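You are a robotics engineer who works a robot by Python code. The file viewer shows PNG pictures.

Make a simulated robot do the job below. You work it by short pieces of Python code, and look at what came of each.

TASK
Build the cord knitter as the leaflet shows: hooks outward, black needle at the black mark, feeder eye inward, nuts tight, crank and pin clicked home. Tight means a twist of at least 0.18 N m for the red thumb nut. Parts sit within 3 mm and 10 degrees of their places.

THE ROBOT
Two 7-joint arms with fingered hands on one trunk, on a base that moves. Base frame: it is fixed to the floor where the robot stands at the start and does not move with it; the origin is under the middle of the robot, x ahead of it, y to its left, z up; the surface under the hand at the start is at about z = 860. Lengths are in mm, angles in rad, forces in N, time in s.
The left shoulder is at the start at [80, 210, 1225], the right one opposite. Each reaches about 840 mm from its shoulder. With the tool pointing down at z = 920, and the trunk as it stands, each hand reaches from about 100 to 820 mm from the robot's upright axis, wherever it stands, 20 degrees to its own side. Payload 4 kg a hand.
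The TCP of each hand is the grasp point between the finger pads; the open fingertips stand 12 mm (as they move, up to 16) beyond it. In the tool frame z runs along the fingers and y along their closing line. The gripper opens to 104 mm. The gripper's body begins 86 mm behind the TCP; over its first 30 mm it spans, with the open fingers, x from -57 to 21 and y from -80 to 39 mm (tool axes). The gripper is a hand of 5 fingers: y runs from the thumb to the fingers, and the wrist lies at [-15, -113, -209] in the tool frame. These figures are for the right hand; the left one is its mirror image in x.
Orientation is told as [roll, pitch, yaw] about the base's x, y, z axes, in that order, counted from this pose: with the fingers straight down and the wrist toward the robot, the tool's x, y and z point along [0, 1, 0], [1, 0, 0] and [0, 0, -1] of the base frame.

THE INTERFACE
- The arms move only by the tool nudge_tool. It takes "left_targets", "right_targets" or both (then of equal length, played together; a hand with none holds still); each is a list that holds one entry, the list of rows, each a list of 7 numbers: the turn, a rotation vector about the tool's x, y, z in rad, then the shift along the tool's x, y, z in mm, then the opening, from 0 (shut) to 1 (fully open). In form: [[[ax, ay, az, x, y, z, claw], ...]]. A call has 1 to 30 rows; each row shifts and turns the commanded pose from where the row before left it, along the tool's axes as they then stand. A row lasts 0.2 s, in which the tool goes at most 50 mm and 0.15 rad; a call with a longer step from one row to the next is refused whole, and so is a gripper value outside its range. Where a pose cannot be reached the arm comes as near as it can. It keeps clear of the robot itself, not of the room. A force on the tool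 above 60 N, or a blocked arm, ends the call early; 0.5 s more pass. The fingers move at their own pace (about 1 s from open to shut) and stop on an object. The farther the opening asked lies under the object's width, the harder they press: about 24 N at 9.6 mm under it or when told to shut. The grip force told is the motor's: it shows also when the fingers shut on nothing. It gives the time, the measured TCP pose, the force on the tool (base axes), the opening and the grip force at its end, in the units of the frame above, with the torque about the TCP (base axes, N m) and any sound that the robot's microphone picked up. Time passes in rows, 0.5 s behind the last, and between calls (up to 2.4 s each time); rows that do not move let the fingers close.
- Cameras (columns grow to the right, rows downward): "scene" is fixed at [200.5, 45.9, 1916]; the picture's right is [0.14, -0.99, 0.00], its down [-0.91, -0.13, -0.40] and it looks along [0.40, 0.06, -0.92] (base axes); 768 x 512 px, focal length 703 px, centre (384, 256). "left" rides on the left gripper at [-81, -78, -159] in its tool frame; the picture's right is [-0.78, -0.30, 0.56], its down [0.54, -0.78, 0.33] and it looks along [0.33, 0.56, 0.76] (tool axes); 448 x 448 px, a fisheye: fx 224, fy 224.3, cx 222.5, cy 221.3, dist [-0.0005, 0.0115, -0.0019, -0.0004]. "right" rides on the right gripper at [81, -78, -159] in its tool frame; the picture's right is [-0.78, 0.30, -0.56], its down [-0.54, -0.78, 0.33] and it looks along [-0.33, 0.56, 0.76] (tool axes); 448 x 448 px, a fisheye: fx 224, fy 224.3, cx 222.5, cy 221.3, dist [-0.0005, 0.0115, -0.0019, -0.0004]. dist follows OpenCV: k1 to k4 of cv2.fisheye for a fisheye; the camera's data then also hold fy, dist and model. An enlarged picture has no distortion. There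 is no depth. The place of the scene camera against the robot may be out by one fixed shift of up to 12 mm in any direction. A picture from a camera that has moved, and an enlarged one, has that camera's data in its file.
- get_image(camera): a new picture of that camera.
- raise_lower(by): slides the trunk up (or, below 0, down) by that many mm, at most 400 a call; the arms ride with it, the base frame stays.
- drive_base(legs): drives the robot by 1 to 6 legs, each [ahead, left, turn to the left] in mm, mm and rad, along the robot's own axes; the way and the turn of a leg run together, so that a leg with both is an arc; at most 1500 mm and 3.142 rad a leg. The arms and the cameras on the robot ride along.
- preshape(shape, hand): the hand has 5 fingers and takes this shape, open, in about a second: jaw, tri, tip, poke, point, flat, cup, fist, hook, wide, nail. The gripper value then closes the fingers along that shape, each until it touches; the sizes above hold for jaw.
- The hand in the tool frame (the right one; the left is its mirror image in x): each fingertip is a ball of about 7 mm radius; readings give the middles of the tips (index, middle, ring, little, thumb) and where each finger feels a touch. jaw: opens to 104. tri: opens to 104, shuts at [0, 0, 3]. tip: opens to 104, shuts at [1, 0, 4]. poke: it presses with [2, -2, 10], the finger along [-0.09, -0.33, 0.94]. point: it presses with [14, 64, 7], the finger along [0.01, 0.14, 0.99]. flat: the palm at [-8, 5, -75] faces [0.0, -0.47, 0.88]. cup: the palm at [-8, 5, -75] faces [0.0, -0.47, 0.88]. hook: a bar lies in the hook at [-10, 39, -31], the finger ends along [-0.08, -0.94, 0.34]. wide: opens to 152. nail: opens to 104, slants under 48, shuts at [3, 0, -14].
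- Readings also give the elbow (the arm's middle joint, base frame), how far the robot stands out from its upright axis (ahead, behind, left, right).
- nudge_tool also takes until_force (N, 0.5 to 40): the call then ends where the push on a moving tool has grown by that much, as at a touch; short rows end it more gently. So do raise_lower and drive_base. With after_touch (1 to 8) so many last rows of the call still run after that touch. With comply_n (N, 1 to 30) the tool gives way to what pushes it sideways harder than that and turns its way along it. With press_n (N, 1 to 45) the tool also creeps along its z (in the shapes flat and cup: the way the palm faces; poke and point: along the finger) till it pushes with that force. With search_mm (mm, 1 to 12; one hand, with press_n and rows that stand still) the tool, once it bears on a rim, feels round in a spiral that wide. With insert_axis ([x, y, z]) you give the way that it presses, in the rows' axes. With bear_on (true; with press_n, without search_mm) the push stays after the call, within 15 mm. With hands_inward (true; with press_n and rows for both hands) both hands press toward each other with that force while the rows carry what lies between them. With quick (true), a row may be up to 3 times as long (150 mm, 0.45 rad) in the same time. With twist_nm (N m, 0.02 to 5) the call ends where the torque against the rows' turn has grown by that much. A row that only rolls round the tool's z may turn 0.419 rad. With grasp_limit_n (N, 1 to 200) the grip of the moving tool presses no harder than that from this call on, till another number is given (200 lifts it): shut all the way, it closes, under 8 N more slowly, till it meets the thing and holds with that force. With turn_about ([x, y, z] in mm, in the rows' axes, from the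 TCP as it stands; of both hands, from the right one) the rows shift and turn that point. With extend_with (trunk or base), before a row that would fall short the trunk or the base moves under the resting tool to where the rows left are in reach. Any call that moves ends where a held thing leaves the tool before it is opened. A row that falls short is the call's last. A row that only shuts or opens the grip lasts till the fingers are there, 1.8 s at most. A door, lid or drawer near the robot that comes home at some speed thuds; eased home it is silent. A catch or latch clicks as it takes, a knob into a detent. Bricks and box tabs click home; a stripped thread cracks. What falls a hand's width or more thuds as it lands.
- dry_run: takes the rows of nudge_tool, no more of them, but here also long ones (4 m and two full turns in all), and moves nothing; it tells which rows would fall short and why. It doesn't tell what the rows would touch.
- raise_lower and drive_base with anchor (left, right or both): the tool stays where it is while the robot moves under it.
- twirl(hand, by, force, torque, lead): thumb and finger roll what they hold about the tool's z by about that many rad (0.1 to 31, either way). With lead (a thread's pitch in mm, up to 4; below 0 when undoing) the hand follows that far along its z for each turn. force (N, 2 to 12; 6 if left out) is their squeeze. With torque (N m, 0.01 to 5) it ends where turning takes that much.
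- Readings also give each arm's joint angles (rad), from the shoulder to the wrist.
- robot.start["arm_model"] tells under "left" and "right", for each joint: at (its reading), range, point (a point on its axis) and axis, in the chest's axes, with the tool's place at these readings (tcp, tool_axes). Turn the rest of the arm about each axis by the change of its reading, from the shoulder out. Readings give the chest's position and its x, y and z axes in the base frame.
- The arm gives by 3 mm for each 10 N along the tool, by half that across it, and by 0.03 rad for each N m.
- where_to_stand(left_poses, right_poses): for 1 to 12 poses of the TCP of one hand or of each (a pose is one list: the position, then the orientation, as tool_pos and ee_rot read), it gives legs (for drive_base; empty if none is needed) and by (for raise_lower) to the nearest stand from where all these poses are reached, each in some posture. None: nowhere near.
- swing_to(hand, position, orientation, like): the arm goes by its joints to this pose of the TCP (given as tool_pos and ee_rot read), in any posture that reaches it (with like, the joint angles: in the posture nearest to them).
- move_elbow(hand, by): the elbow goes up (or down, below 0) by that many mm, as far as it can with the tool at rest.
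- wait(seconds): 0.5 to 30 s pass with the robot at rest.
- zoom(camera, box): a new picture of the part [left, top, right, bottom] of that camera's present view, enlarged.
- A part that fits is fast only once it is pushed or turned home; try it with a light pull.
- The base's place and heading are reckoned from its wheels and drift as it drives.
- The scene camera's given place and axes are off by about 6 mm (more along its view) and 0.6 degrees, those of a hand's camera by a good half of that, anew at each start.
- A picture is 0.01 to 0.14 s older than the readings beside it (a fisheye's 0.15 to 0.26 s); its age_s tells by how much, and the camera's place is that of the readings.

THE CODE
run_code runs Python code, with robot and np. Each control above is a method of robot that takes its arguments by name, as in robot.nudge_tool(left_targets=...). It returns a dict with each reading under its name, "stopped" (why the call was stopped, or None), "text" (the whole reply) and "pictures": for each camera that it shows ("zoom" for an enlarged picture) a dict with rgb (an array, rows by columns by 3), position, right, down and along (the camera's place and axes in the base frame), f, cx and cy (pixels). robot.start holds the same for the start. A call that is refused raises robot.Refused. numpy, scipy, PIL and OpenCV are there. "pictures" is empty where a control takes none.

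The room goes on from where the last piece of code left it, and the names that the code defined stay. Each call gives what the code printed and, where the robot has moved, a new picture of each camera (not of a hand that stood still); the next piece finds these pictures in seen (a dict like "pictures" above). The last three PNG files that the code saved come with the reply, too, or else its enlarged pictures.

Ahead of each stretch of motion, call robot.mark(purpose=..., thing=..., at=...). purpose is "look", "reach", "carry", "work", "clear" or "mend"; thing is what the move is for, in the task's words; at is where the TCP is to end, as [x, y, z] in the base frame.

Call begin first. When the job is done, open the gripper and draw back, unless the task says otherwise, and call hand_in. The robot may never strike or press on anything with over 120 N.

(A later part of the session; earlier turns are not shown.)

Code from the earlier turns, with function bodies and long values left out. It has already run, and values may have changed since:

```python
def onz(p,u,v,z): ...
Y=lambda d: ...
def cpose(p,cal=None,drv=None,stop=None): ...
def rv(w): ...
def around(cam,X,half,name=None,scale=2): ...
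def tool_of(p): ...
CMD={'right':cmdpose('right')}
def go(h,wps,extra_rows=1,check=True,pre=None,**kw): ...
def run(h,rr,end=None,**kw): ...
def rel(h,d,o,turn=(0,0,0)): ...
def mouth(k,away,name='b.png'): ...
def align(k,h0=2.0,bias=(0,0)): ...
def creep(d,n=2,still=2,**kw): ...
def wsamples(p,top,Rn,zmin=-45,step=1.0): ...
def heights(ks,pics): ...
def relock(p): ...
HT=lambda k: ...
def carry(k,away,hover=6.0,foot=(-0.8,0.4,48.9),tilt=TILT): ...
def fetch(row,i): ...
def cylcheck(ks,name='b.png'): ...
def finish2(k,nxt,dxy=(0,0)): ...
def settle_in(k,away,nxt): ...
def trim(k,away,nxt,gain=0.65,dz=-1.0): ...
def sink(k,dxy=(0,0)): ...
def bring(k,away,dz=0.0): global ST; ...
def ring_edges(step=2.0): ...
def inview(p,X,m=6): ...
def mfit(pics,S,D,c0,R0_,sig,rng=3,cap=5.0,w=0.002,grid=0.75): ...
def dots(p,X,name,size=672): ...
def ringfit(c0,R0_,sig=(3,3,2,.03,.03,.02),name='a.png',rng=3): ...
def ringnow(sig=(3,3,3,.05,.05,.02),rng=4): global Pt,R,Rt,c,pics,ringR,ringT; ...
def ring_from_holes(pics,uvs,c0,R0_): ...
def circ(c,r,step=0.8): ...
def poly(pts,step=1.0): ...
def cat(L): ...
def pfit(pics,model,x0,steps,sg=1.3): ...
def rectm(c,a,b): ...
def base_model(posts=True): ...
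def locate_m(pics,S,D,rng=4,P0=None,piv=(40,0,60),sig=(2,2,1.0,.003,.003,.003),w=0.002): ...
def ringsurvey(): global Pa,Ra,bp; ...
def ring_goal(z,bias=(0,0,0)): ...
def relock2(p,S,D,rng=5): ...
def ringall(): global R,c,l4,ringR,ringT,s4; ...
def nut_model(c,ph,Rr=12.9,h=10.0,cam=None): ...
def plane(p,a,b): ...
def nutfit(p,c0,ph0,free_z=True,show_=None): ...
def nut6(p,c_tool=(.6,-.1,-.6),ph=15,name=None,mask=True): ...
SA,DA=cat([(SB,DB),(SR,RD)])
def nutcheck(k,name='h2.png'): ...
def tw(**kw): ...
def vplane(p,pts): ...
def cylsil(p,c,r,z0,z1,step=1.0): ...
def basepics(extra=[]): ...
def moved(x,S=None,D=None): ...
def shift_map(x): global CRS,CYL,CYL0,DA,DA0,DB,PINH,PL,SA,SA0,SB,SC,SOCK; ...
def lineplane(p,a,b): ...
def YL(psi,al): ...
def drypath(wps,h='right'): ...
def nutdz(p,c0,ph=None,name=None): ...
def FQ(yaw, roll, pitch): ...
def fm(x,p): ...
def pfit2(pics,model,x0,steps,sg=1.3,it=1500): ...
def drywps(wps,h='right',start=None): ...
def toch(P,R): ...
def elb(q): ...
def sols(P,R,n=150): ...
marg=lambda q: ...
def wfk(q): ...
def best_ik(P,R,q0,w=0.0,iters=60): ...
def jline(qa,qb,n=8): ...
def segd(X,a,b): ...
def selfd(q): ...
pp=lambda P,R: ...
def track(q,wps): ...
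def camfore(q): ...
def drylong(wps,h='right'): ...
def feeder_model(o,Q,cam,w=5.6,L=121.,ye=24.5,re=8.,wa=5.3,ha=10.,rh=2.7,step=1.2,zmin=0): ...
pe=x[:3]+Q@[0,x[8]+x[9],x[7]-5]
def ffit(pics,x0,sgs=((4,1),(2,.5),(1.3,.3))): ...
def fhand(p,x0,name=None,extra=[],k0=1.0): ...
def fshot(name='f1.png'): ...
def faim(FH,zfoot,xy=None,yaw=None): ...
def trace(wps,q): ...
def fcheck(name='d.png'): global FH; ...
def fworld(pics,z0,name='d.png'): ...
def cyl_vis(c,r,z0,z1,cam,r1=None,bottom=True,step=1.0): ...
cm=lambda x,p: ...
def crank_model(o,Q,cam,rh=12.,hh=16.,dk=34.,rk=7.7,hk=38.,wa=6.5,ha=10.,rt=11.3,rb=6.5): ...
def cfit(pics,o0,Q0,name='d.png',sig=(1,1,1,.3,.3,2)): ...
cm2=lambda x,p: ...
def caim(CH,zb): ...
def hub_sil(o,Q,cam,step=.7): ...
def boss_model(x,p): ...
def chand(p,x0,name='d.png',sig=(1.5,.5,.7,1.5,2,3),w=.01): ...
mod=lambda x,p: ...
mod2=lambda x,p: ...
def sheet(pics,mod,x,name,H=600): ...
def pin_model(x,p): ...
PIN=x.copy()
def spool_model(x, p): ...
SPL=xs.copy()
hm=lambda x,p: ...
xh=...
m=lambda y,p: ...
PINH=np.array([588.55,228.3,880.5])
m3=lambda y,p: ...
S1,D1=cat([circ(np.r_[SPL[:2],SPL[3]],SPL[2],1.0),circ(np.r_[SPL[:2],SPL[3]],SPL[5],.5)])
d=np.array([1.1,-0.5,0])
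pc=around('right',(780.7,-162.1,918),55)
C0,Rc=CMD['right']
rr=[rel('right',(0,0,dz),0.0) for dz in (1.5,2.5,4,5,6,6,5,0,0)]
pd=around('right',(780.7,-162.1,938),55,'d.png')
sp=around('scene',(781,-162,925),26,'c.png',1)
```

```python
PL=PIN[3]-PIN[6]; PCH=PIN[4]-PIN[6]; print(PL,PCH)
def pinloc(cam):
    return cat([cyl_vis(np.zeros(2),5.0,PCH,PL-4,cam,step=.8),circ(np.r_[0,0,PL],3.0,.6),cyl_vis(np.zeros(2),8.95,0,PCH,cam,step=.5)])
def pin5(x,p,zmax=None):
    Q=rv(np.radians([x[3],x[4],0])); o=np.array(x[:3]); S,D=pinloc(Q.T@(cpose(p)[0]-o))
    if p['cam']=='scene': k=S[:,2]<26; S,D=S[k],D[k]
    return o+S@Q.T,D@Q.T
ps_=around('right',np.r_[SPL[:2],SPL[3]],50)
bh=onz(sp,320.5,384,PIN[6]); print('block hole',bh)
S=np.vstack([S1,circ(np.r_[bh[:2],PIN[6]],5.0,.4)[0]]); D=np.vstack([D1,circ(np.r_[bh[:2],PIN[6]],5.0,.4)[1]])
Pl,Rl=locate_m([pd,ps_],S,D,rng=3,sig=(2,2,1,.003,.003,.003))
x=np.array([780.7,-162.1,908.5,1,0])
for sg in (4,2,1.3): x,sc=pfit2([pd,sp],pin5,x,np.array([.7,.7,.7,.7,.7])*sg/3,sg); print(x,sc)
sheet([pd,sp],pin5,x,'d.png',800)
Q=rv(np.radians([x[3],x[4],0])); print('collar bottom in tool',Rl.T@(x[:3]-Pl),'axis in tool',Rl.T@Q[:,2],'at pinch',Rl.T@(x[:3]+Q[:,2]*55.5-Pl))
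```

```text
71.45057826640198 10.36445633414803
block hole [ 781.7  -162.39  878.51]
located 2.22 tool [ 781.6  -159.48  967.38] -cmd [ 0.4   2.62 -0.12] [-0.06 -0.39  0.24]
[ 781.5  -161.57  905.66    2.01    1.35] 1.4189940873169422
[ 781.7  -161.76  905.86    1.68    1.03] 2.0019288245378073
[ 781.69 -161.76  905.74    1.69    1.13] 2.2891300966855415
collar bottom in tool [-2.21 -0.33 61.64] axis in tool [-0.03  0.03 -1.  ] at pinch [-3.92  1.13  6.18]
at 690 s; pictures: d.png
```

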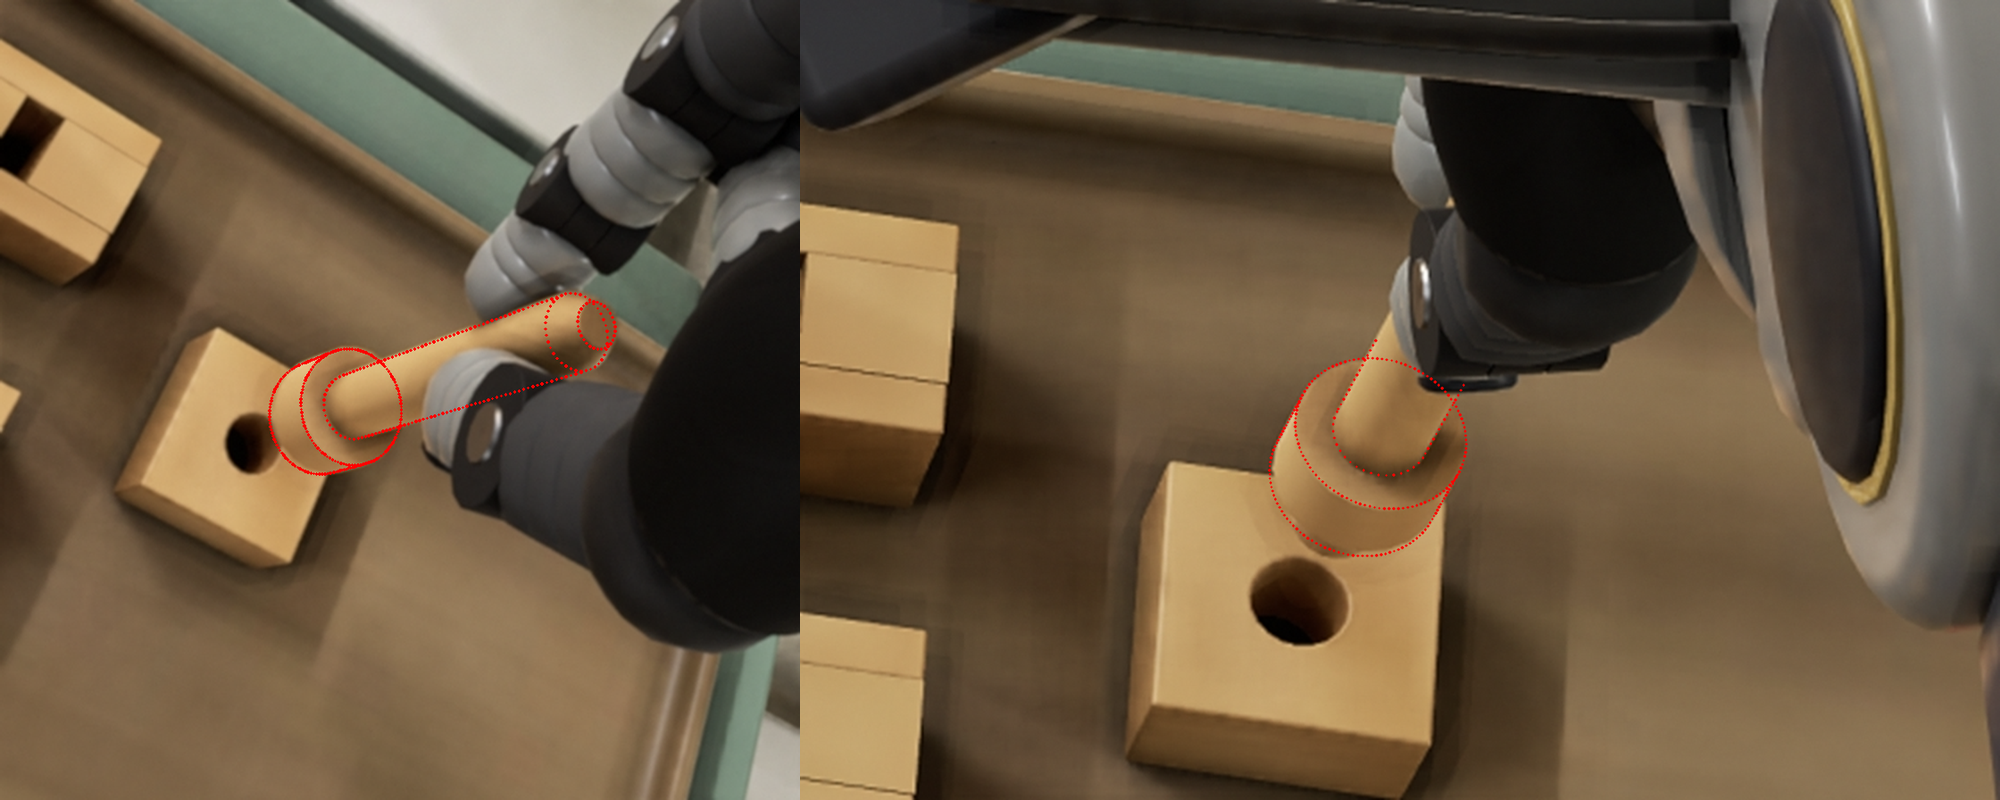

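```python
def pin_in_tool(y):
    # y: px, s (collar bottom below pinch), tilt about tool x, tilt about tool y ; returns collar bottom, frame in the tool
    Q=rv(np.radians([y[2],y[3],0]))@np.diag([1.,-1,-1]); c=np.array([y[0],PY,3.5])-Q[:,2]*y[1]; return c,Q
def pinh(y,p):
    P,R=tool_of(p); c,Q=pin_in_tool(y); o=P+R@c; Qw=R@Q; S,D=pinloc(Qw.T@(cpose(p)[0]-o)); 
    k=~((S[:,2]>22)&(S[:,2]<PL-6)&((S@Q.T)[:,1]<0))
    return o+S[k]@Qw.T,D[k]@Qw.T
for PY in (-1.5,-1.0,-0.3,0.4):
    y=np.array([-1.3,55.5,0,0])
    for sg in (4,2,1.3): y,sc=pfit2([pd],pinh,y,np.array([.7,.7,.7,.7])*sg/3,sg)
    c_,Q_=pin_in_tool(y); print(PY,y,'%.3f'%sc,'collar',c_,'world',Pl+Rl@c_)
```

```text
-1.5 [-1.04 55.22 -0.82 -0.73] 1.316 collar [-1.74 -0.71 58.71] world [ 781.29 -161.29  908.66]
-1.0 [-1.56 56.19 -0.62 -0.52] 1.311 collar [-2.07 -0.4  59.68] world [ 781.61 -161.62  907.69]
-0.3 [-2.34 56.74 -0.03  0.15] 1.303 collar [-2.19 -0.27 60.24] world [ 781.74 -161.74  907.13]
0.4 [-3.08 55.92  1.23  1.46] 1.340 collar [-1.65 -0.8  59.39] world [ 781.2  -161.2   907.98]
at 690 s; pictures: none, as the robot has not moved
```

```python
PC=np.array([-1.9,-0.6,59.]); PY=-1.3
Rp=Y(15); T=np.r_[PINH[:2],880.5+27]-Rp@PC; print(T)
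robot.mark(purpose='carry',thing='pin',at=list(map(float,T)))
r=go('right',[((765,-135,985),Y(1),0),((625,130,990),Y(12),0),(T,Rp,0)],vmax=40,extra_rows=3)
def pinlook(name='d.png'):
    global pe,Pl,Rl,yp,xh
    P0,R0=CMD['right']
    pe=around('right',P0+R0@[0,0,35],52)
    Pl,Rl=locate_m(basepics()+[pe],SA,DA,rng=4)
    yp=np.array([-1.3,55.5,-.7,-.6])
    for sg in (4,2,1.3): yp,sc=pfit2([pe],lambda y,p:pinh(np.r_[y[0],55.5,y[1:]],p),yp[[0,2,3]] if len(yp)==4 else yp,np.array([.7,.7,.7])*sg/3,sg)
    yp=np.r_[yp[0],55.5,yp[1:]]; c_,Q_=pin_in_tool(yp); w=Pl+Rl@c_; ax=Rl@Q_[:,2]
    print('pin',yp,'%.2f'%sc,'collar tool',c_,'world',w,'stub end',w-11*ax,'off',(w-11*ax-PINH)[:2],'axis',np.degrees(ax[:2]))
    _=dots(pe,np.vstack([pinh(yp,pe)[0],circ(PINH,5,.6)[0]]),name,896)
pinlook()
```

```text
[588.64 230.29 966.5 ]
t 694.5 stopped None
right pos [590.3 230.8 965.3] rpy [-0.17  0.29 14.78] F [0.6, 1.0, -1.1] M [-0.01, -0.03, -0.02] w 5.8 g 12.2 elb [499.3, -110.2, 1231.7]
 rows 16 cmd [588.64 230.29 966.5 ] meas-cmd [ 1.66  0.51 -1.2 ] [-0.24  0.23 -0.22] tips [-0.1, 7.9, 4.0] [1.5, -10.2, 1.8]
  > right_mean force: [-0.2, 0.11, -0.16]
  > right_touch: [[0.1, 4.3, 3.5], -, -, -, [0.1, -5.2, 3.1]]
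located 1.09 tool [589.55 231.87 966.07] -cmd [ 0.91  1.58 -0.43] [-0.1  -0.11 -0.28]
pin [-0.99 55.5   0.44 -0.38] 1.38 collar tool [-1.36 -1.72 59.  ] world [588.34 230.01 907.07] stub end [588.3  229.9  896.07] off [-0.25  1.6 ] axis [0.21 0.58]
at 694 s; pictures: scene, right, d.png
```

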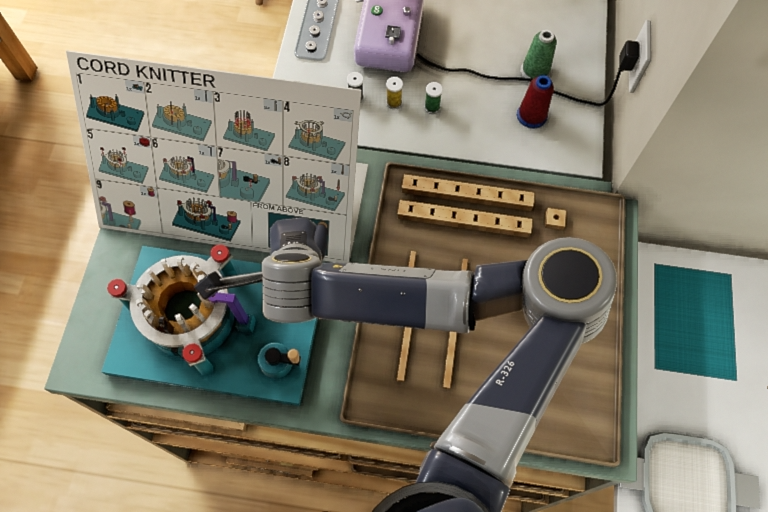

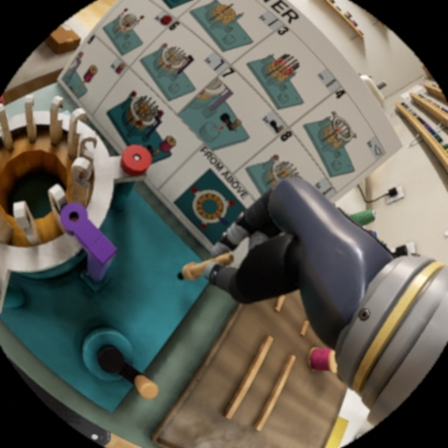

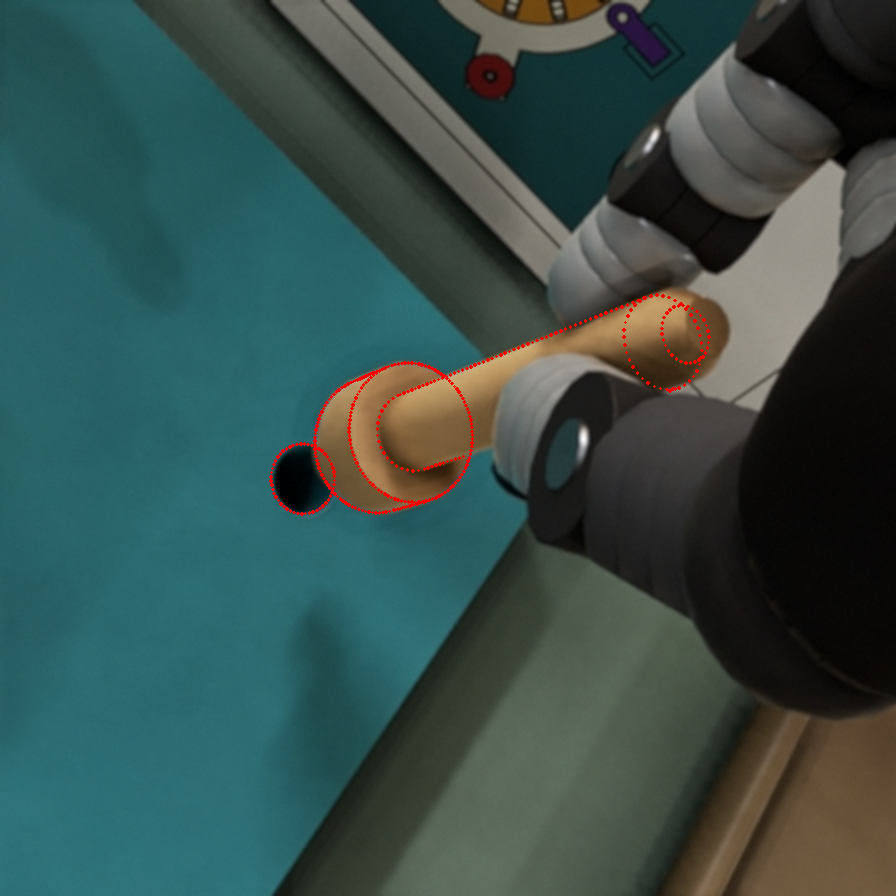

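```python
def pin_tool5(y):
    Q=rv(np.radians([y[3],y[4],0]))@np.diag([1.,-1,-1]); return np.array(y[:3]),Q
def pinh5(y,p):
    P,R=tool_of(p); c,Q=pin_tool5(y); o=P+R@c; Qw=R@Q; S,D=pinloc(Qw.T@(cpose(p)[0]-o))
    k=~((S[:,2]>22)&(S[:,2]<PL-3)&((S@Q.T)[:,1]<0))
    return o+S[k]@Qw.T,D[k]@Qw.T
for p in (pc,pd,pe):
  for zc in (57.5,59,60.5):
    best=None
    for t0 in ((0,0),(1.5,1.5),(2.5,2.5)):
        y=np.r_[-1.7,-1,t0]
        for sg in (3,1.3): y,sc=pfit2([p],lambda y,p:pinh5(np.r_[y[:2],zc,y[2:]],p),y,np.array([.7,.7,.7,.7])*sg/3,sg)
        if best is None or sc>best[0]: best=(sc,y)
    sc,y=best; y5=np.r_[y[:2],zc,y[2:]]; c_,Q_=pin_tool5(y5); print(p['stop'],y5,'%.3f'%sc,'pinch',c_+Q_[:,2]*(zc-3.5),'stub',c_-Q_[:,2]*10)
    if zc==59: ybest=y5
_=dots(pe,np.vstack([pinh5(ybest,pe)[0],circ(PINH,5,.6)[0]]),'d.png',896)
c_,Q_=pin_tool5(ybest); w=Pl+Rl@(c_-10*Q_[:,2]); print(w,w-PINH)
```

```text
688.3 [-0.43 -1.08 57.5   0.53  1.76] 1.169 pinch [-2.09 -0.58  3.53] stub [-0.13 -1.17 67.49]
688.3 [-0.93 -0.6  59.    0.83  2.03] 1.163 pinch [-2.9   0.21  3.54] stub [-0.58 -0.75 68.99]
688.3 [-1.42 -0.14 60.5   1.16  2.32] 1.149 pinch [-3.73  1.01  3.56] stub [-1.02 -0.34 70.49]
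690.2 [-1.02 -1.38 57.5   0.72  1.03] 1.400 pinch [-1.99 -0.71  3.51] stub [-0.85 -1.51 67.5 ]
690.2 [-1.54 -0.9  59.    1.01  1.26] 1.388 pinch [-2.76  0.07  3.52] stub [-1.32 -1.08 69.  ]
690.2 [-2.03 -0.43 60.5   1.35  1.6 ] 1.363 pinch [-3.62  0.92  3.54] stub [-1.75 -0.67 70.49]
694.5 [-0.52 -2.55 57.5   2.22  1.43] 1.499 pinch [-1.87 -0.46  3.56] stub [-0.27 -2.94 67.49]
694.5 [-1.02 -2.07 59.    2.56  1.73] 1.483 pinch [-2.7   0.4   3.58] stub [-0.71 -2.52 68.99]
694.5 [-1.52 -1.57 60.5   2.81  2.02] 1.462 pinch [-3.53  1.23  3.6 ] stub [-1.17 -2.06 70.48]
[587.43 230.42 897.08] [-1.12  2.12 16.58]
at 694 s; pictures: d.png
```

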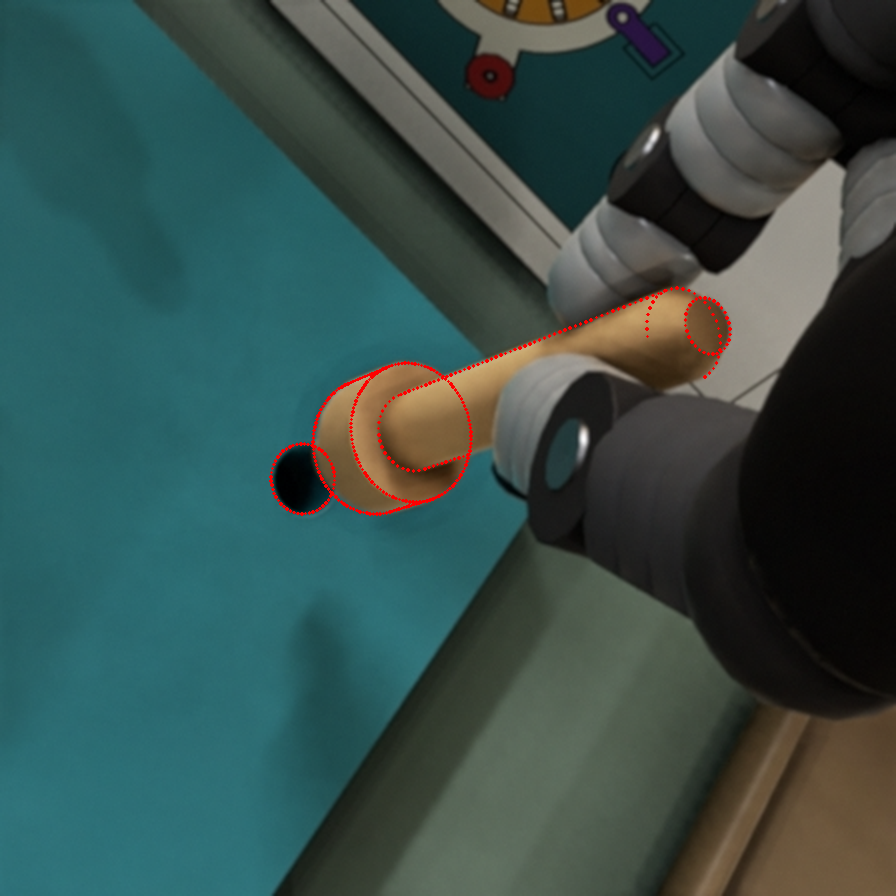

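```python
ZC=57.3
def pinlook(name='d.png'):
    global pe,Pl,Rl,y5,stub,Qp
    P0,R0=CMD['right']
    pe=around('right',P0+R0@[0,0,35],52)
    Pl,Rl=locate_m(basepics()+[pe],SA,DA,rng=4)
    y=y5[[0,1,3,4]]
    for sg in (3,1.3): y,sc=pfit2([pe],lambda y,p:pinh5(np.r_[y[:2],ZC,y[2:]],p),y,np.array([.7,.7,.7,.7])*sg/3,sg)
    y5=np.r_[y[:2],ZC,y[2:]]; c_,Qp=pin_tool5(y5); stub=c_-10*Qp[:,2]; w=Pl+Rl@stub
    print('pin',y5,'%.2f'%sc,'pinch',c_+Qp[:,2]*(ZC-3.5),'stub end - hole',w-PINH,'axis',np.degrees((Rl@Qp[:,2])[:2]))
    _=dots(pe,np.vstack([pinh5(y5,pe)[0],circ(PINH,5,.6)[0]]),name,896)
y5=np.array([-.45,-2.6,ZC,2.15,1.35]); c_,Qp=pin_tool5(y5); stub=c_-10*Qp[:,2]
C0,Rc=CMD['right']; Rn=Rc@rv(np.radians([-2.0,-1.3,0])); T=PINH+[0,0,3.5]-Rn@stub-0.7*(Pl-C0); print(T,T-C0)
robot.mark(purpose='carry',thing='pin',at=list(map(float,T)))
r=go('right',[(T,Rn,0)],n=5,extra_rows=3)
pinlook()
```

```text
[588.07 229.04 951.63] [ -0.57  -1.25 -14.87]
t 696.1 stopped None
right pos [588.3 230.6 950.8] rpy [-1.15 -1.89 14.95] F [0.5, -0.2, -0.6] M [0.02, 0.0, -0.01] w 5.8 g 12.0 elb [499.1, -105.8, 1224.4]
 rows 8 cmd [588.07 229.04 951.63] meas-cmd [ 0.23  1.56 -0.83] [ 0.12  0.15 -0.06] tips [-0.1, 7.9, 4.0] [1.5, -10.2, 1.8]
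  > right_mean force: [0.28, 0.13, 0.04]
  > right_touch: [[0.3, 3.4, 3.4], -, -, -, [0.6, -5.8, 3.4]]
located 0.98 tool [588.51 229.56 950.92] -cmd [ 0.44  0.52 -0.71] [ 0.    0.14 -0.1 ]
pin [-0.56 -2.59 57.3   2.19  1.41] 1.52 pinch [-1.89 -0.53  3.56] stub end - hole [-0.33 -0.68  3.1 ] axis [ 0.35 -0.06]
at 696 s; pictures: scene, right, d.png
```

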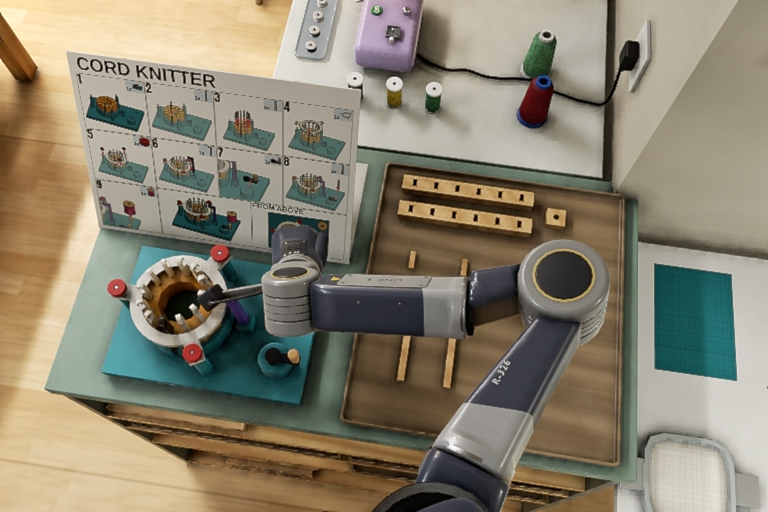

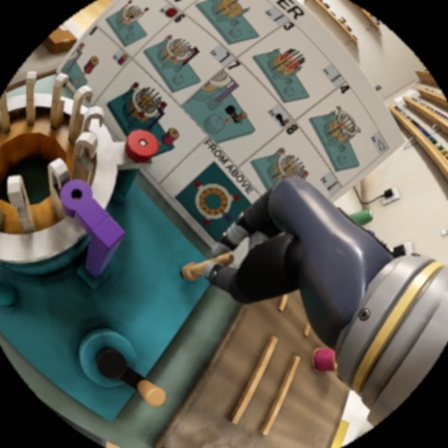

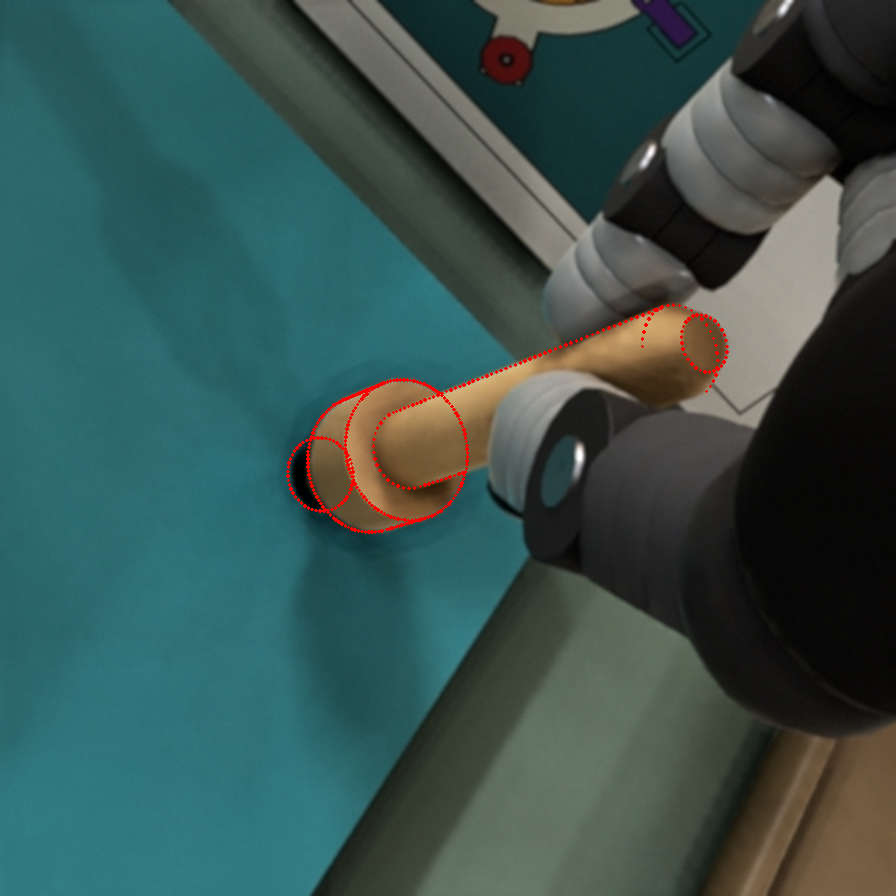

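```python
C0,Rc=CMD['right']
robot.mark(purpose='work',thing='pin',at=[float(C0[0]+.3),float(C0[1]+.5),938.0])
rr=[rel('right',(.1,.17,-1.0),0.0)]*3+[rel('right',(0,0,-1.0),0.0)]*13
r=run('right',rr,until_force=3)
pinlook()
```

```text
t 697.8 stopped stopped in row 6 (right hand): the force on the tool changed by as much as was asked; the commanded pose now lies on the row's line, as far along as the tool got
right pos [588.7 230.3 949.4] rpy [-1.15 -1.89 14.95] F [0.8, 0.2, 0.8] M [0.02, 0.03, -0.02] w 5.2 g 12.5 elb [500.1, -105.0, 1218.9]
 rows 16 cmd [588.65 229.75 948.6 ] meas-cmd [0.05 0.55 0.8 ] [ 0.11  0.15 -0.05] tips [2.2, 7.7, 3.7] [-1.7, -10.0, 2.4]
  > right_touch: [[0.6, 3.4, 3.6], -, -, -, [-1.1, -4.4, 3.9]]
  > stopped in row 6 (right hand): the force on the tool changed by as much as was asked; the commanded pose now lies on the row's line, as far along as the tool got
located 0.98 tool [589.79 230.72 948.84] -cmd [1.14 0.97 0.24] [ 0.   -0.    0.02]
pin [-1.53 -5.27 57.3   6.02  1.23] 1.29 pinch [-2.69  0.38  3.81] stub end - hole [-1.85 -1.33  0.96] axis [3.86 1.08]
at 698 s; pictures: scene, d.png
```

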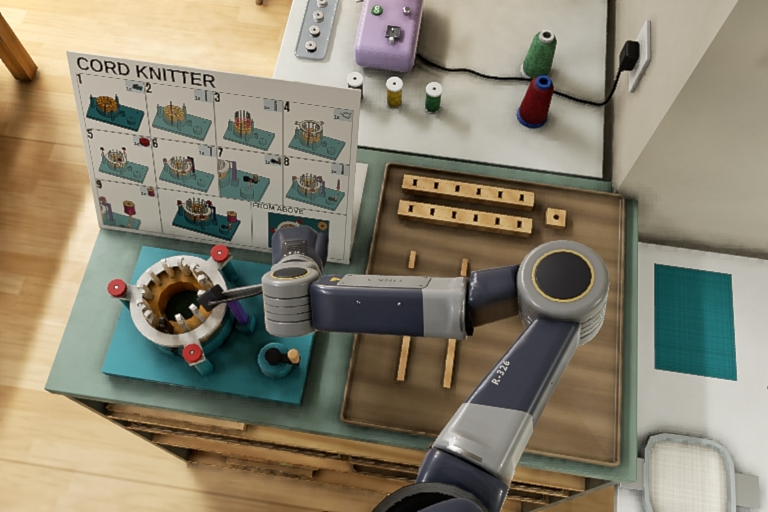

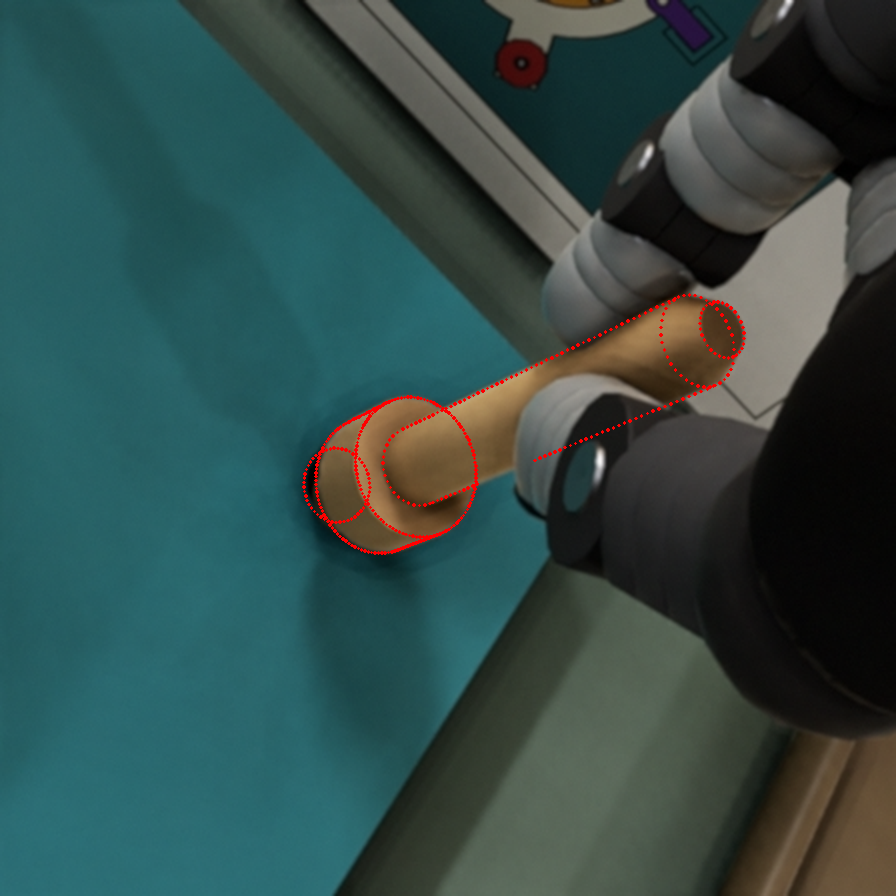

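```python
C0,Rc=CMD['right']
robot.mark(purpose='mend',thing='pin',at=[float(C0[0]),float(C0[1]),951.5])
r=creep((0,0,2.8),n=2,still=3)
pinlook()
for zc in (54.5,56,57.3):
    y=y5[[0,1,3,4]]
    for sg in (3,1.3): y,sc=pfit2([pe],lambda y,p:pinh5(np.r_[y[:2],zc,y[2:]],p),y,np.array([.7,.7,.7,.7])*sg/3,sg)
    c_,Q_=pin_tool5(np.r_[y[:2],zc,y[2:]]); print(zc,y,'%.3f'%sc,'pinch',c_+Q_[:,2]*(zc-3.5),'stub-hole',Pl+Rl@(c_-11*Q_[:,2])-PINH)
```

```text
t 698.9 stopped None
right pos [586.8 228.7 952.2] rpy [-1.15 -1.89 14.95] F [-0.1, 0.1, 0.2] M [0.0, 0.0, 0.03] w 5.2 g 12.0 elb [501.4, -106.4, 1218.1]
 rows 5 cmd [588.65 229.75 951.4 ] meas-cmd [-1.85 -1.05  0.8 ] [ 0.11  0.15 -0.05] tips [2.1, 6.6, 4.1] [1.5, -9.7, 2.3]
  > right_mean force: [0.17, 0.16, 0.0]
  > right_touch: [[0.9, 3.6, 4.1], -, -, -, [-0.5, -5.2, 3.1]]
located 1.01 tool [588.72 229.54 950.88] -cmd [ 0.07 -0.21 -0.52] [ 0.08 -0.21 -0.2 ]
pin [-0.23 -3.99 57.3   3.5   1.6 ] 1.39 pinch [-1.73 -0.7   3.62] stub end - hole [-1.38 -0.65  2.99] axis [ 1.32 -0.01]
54.5 [ 0.75 -4.92  3.    1.09] 1.404 pinch [-0.23 -2.25  3.58] stub-hole [-2.55  0.02  4.73]
56 [ 0.22 -4.45  3.28  1.4 ] 1.410 pinch [-1.06 -1.45  3.6 ] stub-hole [-1.97 -0.34  3.26]
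57.3 [-0.18 -3.99  3.51  1.68] 1.394 pinch [-1.76 -0.7   3.62] stub-hole [-1.42 -0.58  1.99]
at 699 s; pictures: scene, d.png
```

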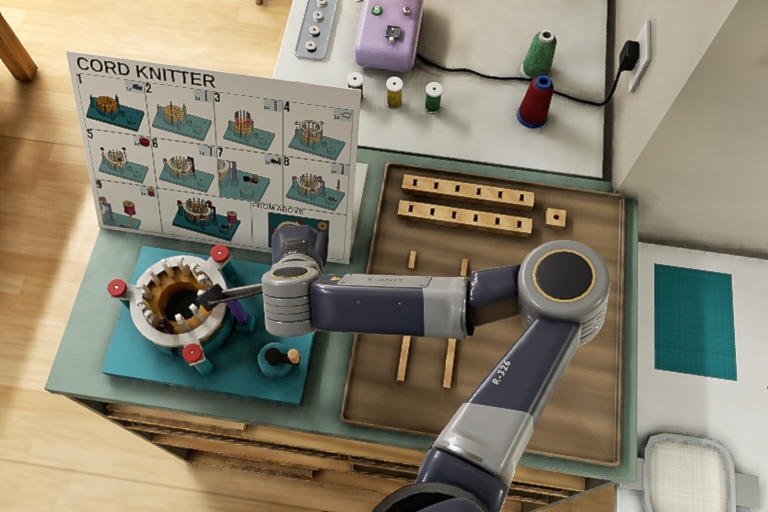

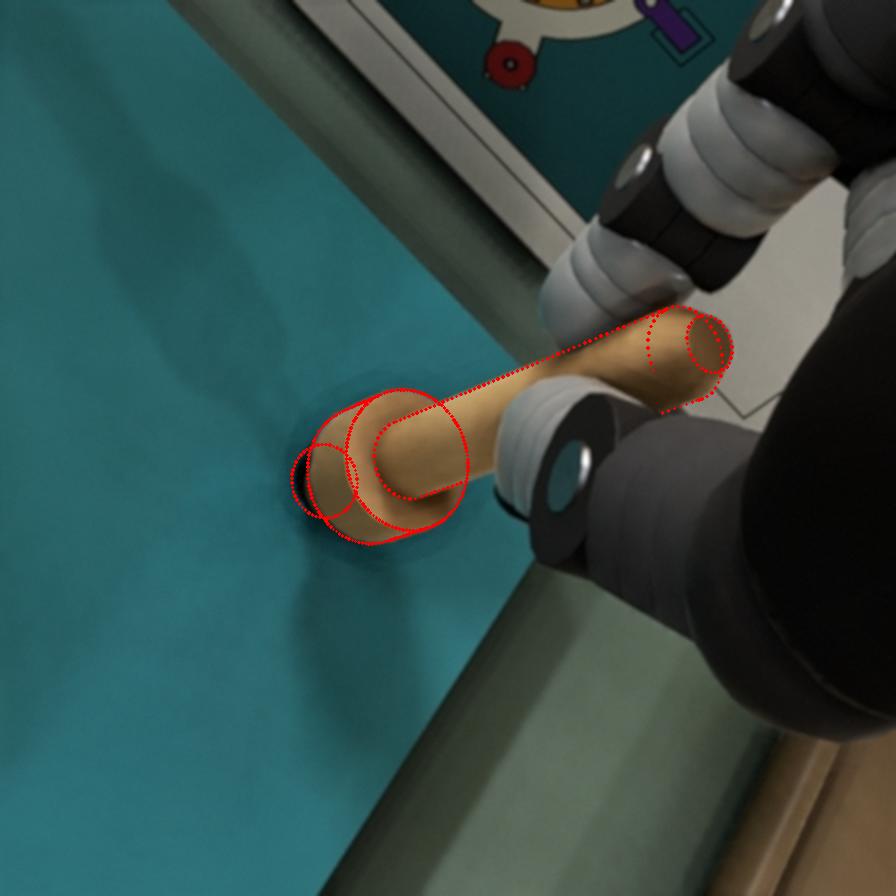

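```python
C0,Rc=CMD['right']; Rn=Rc@rv(np.radians([-1.3,-0.2,0]))
Rl2=Rl@rv(np.radians([-1.3,-0.2,0])); d=PINH+[0.4,0,2.2]-(Pl+Rl2@stub); print(d)
robot.mark(purpose='carry',thing='pin',at=list(map(float,C0+d)))
r=go('right',[(C0+d,Rn,0)],n=3,extra_rows=3)
pinlook()
```

```text
[ 0.24  0.48 -0.77]
t 700.2 stopped None
right pos [588.6 230.6 950.7] rpy [-1.55 -3.04 14.9 ] F [-0.6, 0.3, 0.4] M [-0.02, 0.03, 0.03] w 5.2 g 12.2 elb [502.4, -105.7, 1217.9]
 rows 6 cmd [588.89 230.23 950.63] meas-cmd [-0.29  0.37  0.07] [-0.13  0.24 -0.15] tips [2.1, 6.6, 4.1] [1.5, -9.7, 2.3]
  > right_mean force: [-0.35, 0.09, 0.05]
  > right_touch: [[1.1, 3.6, 4.2], -, -, -, [-0.4, -5.2, 1.9]]
located 1.02 tool [589.22 230.34 949.7 ] -cmd [ 0.34  0.11 -0.94] [ 0.04 -0.29 -0.19]
pin [ 0.46 -3.89 57.3   3.39  1.93] 1.42 pinch [-1.35 -0.71  3.62] stub end - hole [0.68 1.01 1.77] axis [-0.09 -0.44]
at 700 s; pictures: scene, d.png
```

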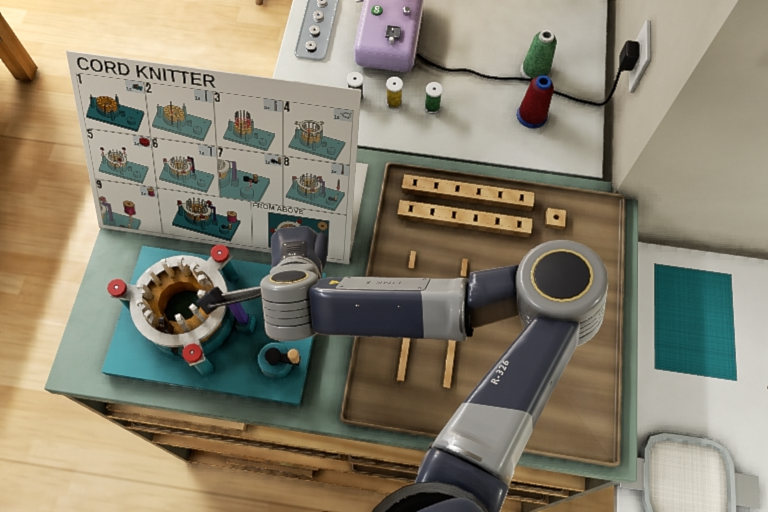

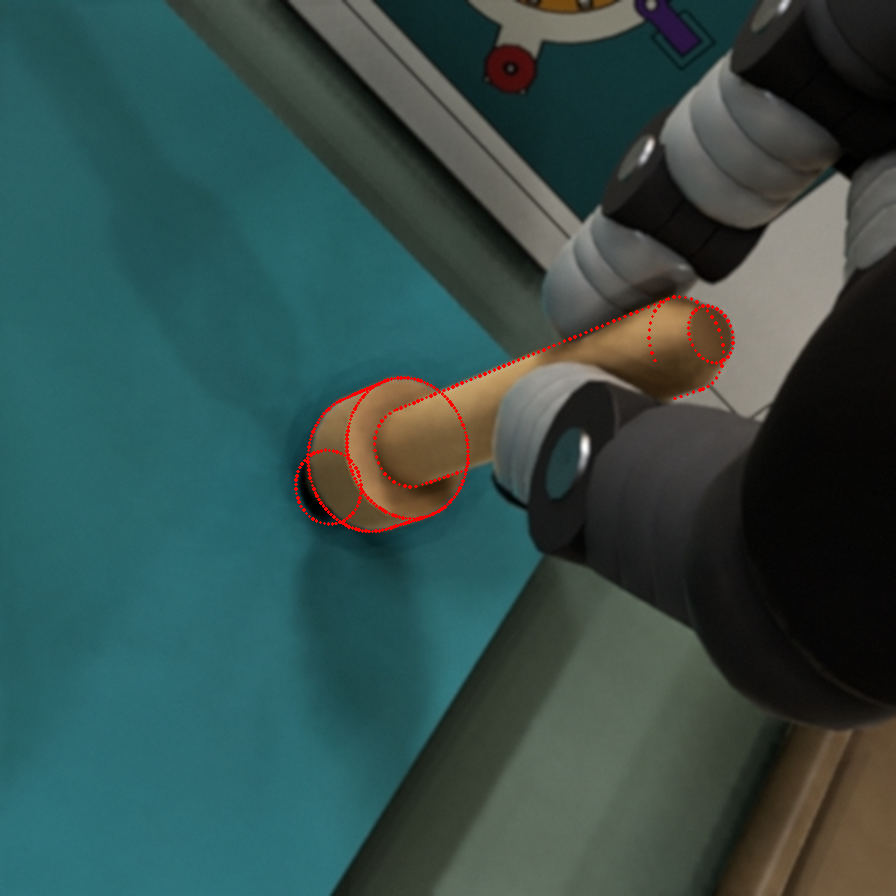

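```python
C0,Rc=CMD['right']
robot.mark(purpose='work',thing='pin',at=[float(C0[0]-.2),float(C0[1]-.7),939.0])
rr=[rel('right',(-.1,-.35,-0.4),0.0)]*2+[rel('right',(0,0,-0.6),0.0)]*10
r=run('right',rr,until_force=2.2)
pinlook()
```

```text
t 703.0 stopped stopped in row 11 (right hand): the force on the tool changed by as much as was asked; the commanded pose now lies on the row's line, as far along as the tool got
right pos [589.1 230.3 947.6] rpy [-1.55 -3.04 14.9 ] F [-0.8, -0.1, 0.8] M [0.01, 0.02, 0.0] w 5.2 g 11.9 elb [497.5, -104.3, 1214.8]
 rows 12 cmd [588.85 229.45 946.55] meas-cmd [0.25 0.85 1.05] [-0.11  0.25 -0.14] tips [2.1, 6.6, 4.1] [1.5, -9.7, 2.3]
  > right_touch: [[1.2, 4.2, 3.9], -, -, -, [-0.6, -5.0, 3.4]]
  > stopped in row 11 (right hand): the force on the tool changed by as much as was asked; the commanded pose now lies on the row's line, as far along as the tool got
located 0.99 tool [589.75 230.33 946.2 ] -cmd [ 0.9   0.88 -0.35] [ 0.01 -0.25 -0.17]
pin [-0.46 -4.54 57.3   4.15  1.17] 1.37 pinch [-1.55 -0.64  3.65] stub end - hole [ 0.69 -0.28 -1.74] axis [0.48 0.54]
at 703 s; pictures: scene, right, d.png
```

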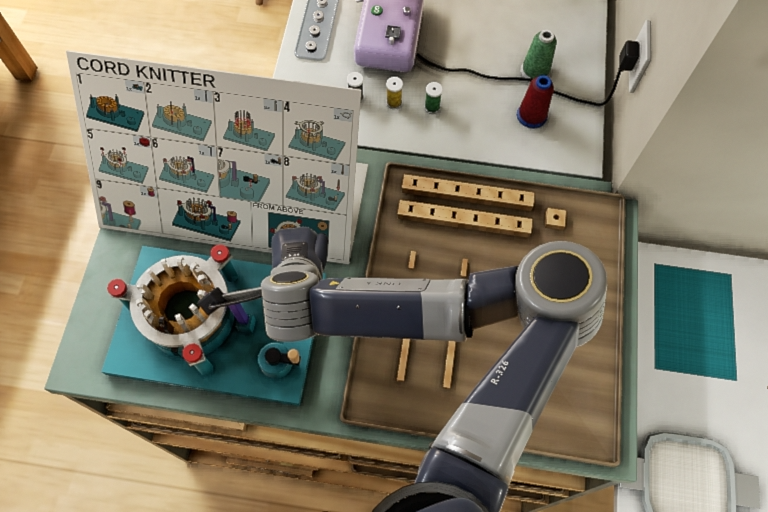

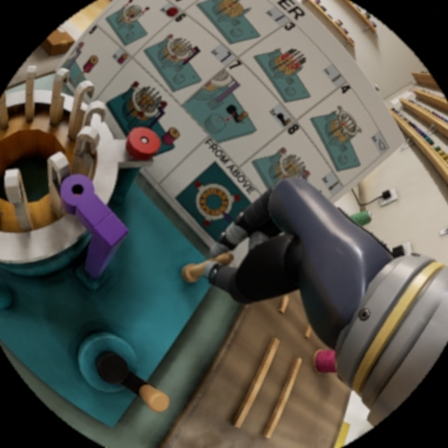

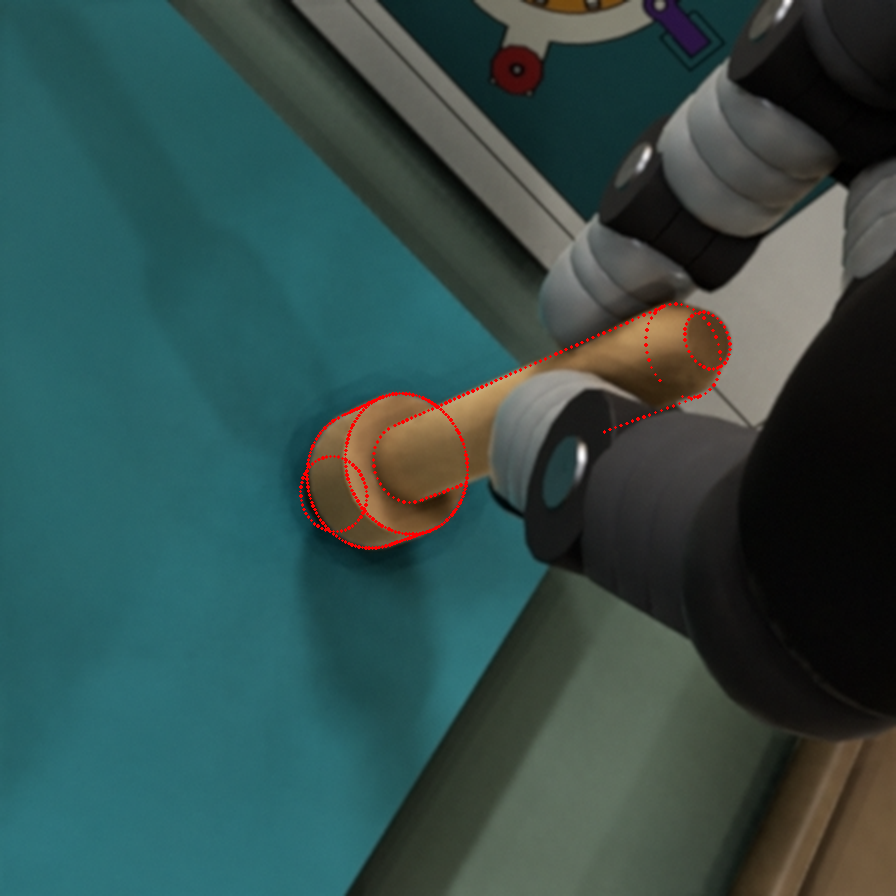

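```python
C0,Rc=CMD['right']
robot.mark(purpose='work',thing='pin',at=[float(C0[0]-.4),float(C0[1]),937.0])
rr=[rel('right',(-.12,-.05,-0.8),0.0)]*4+[rel('right',(0,0,-0.8),0.0)]*12
r=run('right',rr,until_force=5)
pinlook()
```

```text
t 705.5 stopped stopped in row 10 (right hand): the force on the tool changed by as much as was asked; the commanded pose now lies on the row's line, as far along as the tool got
right pos [587.6 228.4 942.8] rpy [-1.55 -3.04 14.9 ] F [0.3, 0.3, 0.7] M [0.03, -0.03, 0.0] w 5.2 g 12.1 elb [499.7, -106.4, 1212.3]
 rows 16 cmd [588.3  229.4  942.55] meas-cmd [-0.7  -1.    0.25] [-0.11  0.25 -0.14] tips [2.1, 6.6, 4.1] [2.1, -10.7, 2.6]
  > right_touch: [[0.7, 3.0, 4.5], -, -, -, [1.3, -4.8, 3.4]]
  > stopped in row 10 (right hand): the force on the tool changed by as much as was asked; the commanded pose now lies on the row's line, as far along as the tool got
located 0.96 tool [589.43 229.96 942.56] -cmd [1.13 0.56 0.01] [-0.18 -0.13  0.07]
pin [-0.07 -3.32 57.3   3.06  1.78] 1.42 pinch [-1.75 -0.45  3.6 ] stub end - hole [ 1.45 -0.02 -5.3 ] axis [-0.29 -0.15]
at 705 s; pictures: scene, right, d.png
```

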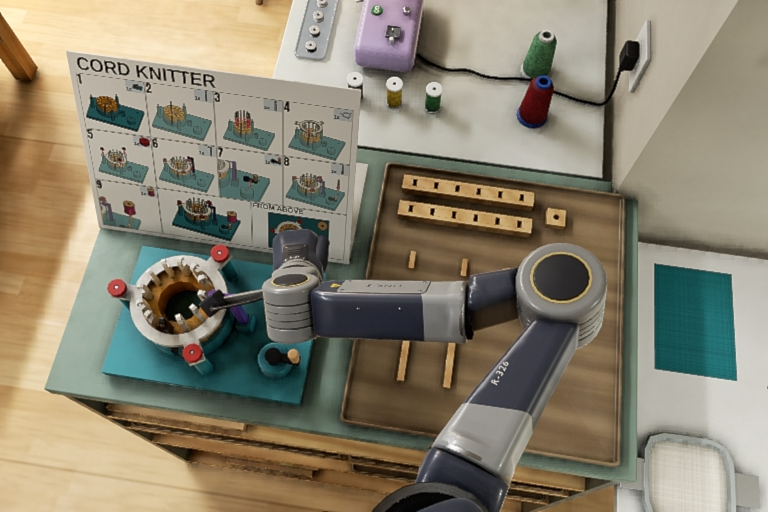

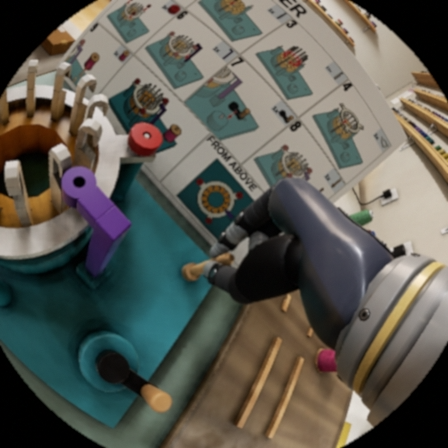

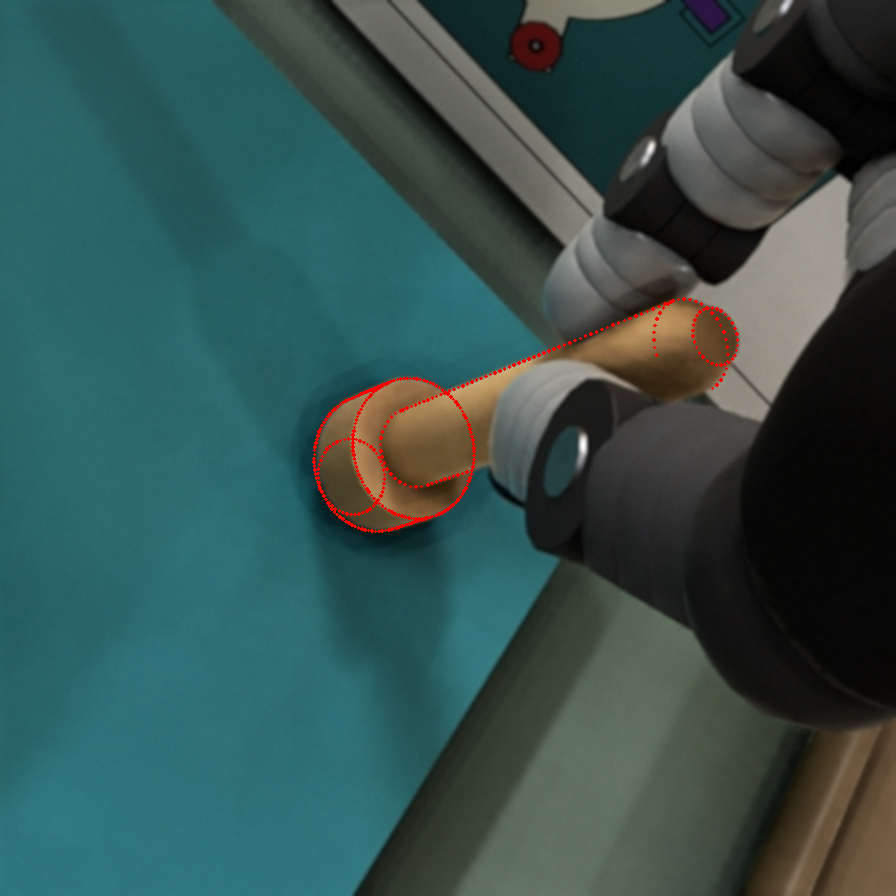

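```python
def zscan(zs=(54,55,56,57.3,58.5)):
  for zc in zs:
    y=y5[[0,1,3,4]]
    for sg in (3,1.3): y,sc=pfit2([pe],lambda y,p:pinh5(np.r_[y[:2],zc,y[2:]],p),y,np.array([.7,.7,.7,.7])*sg/3,sg)
    c_,Q_=pin_tool5(np.r_[y[:2],zc,y[2:]]); print(zc,y,'%.3f'%sc,'pinch',c_+Q_[:,2]*(zc-3.5),'collar-hole',Pl+Rl@c_-PINH,'axis',np.degrees((Rl@Q_[:,2])[:2]))
zscan()
lz=around('left',np.r_[PINH[:2],895],19,'a.png')
r=robot.wait(seconds=0.6); print([l for l in r['text'].split('\n') if 'right_mean' in l or 'heard' in l])
```

```text
54 [ 1.01 -4.31  2.26  1.12] 1.426 pinch [ 0.02 -2.32  3.55] collar-hole [-0.04  0.79  7.9 ] axis [-1.24  0.28]
55 [ 0.69 -4.03  2.52  1.33] 1.429 pinch [-0.51 -1.76  3.56] collar-hole [0.38 0.54 6.93] axis [-0.93  0.14]
56 [ 0.35 -3.72  2.77  1.52] 1.431 pinch [-1.04 -1.19  3.58] collar-hole [0.82 0.28 5.96] axis [-0.65  0.03]
57.3 [-0.08 -3.31  3.05  1.77] 1.422 pinch [-1.74 -0.45  3.6 ] collar-hole [ 1.41 -0.05  4.7 ] axis [-0.3  -0.14]
58.5 [-0.49 -2.92  3.25  2.03] 1.405 pinch [-2.43  0.2   3.62] collar-hole [ 1.98 -0.35  3.53] axis [-0.04 -0.34]
['right_mean force: [-0.12, 0.73, 1.15]']
at 706 s; pictures: scene, a.png
```

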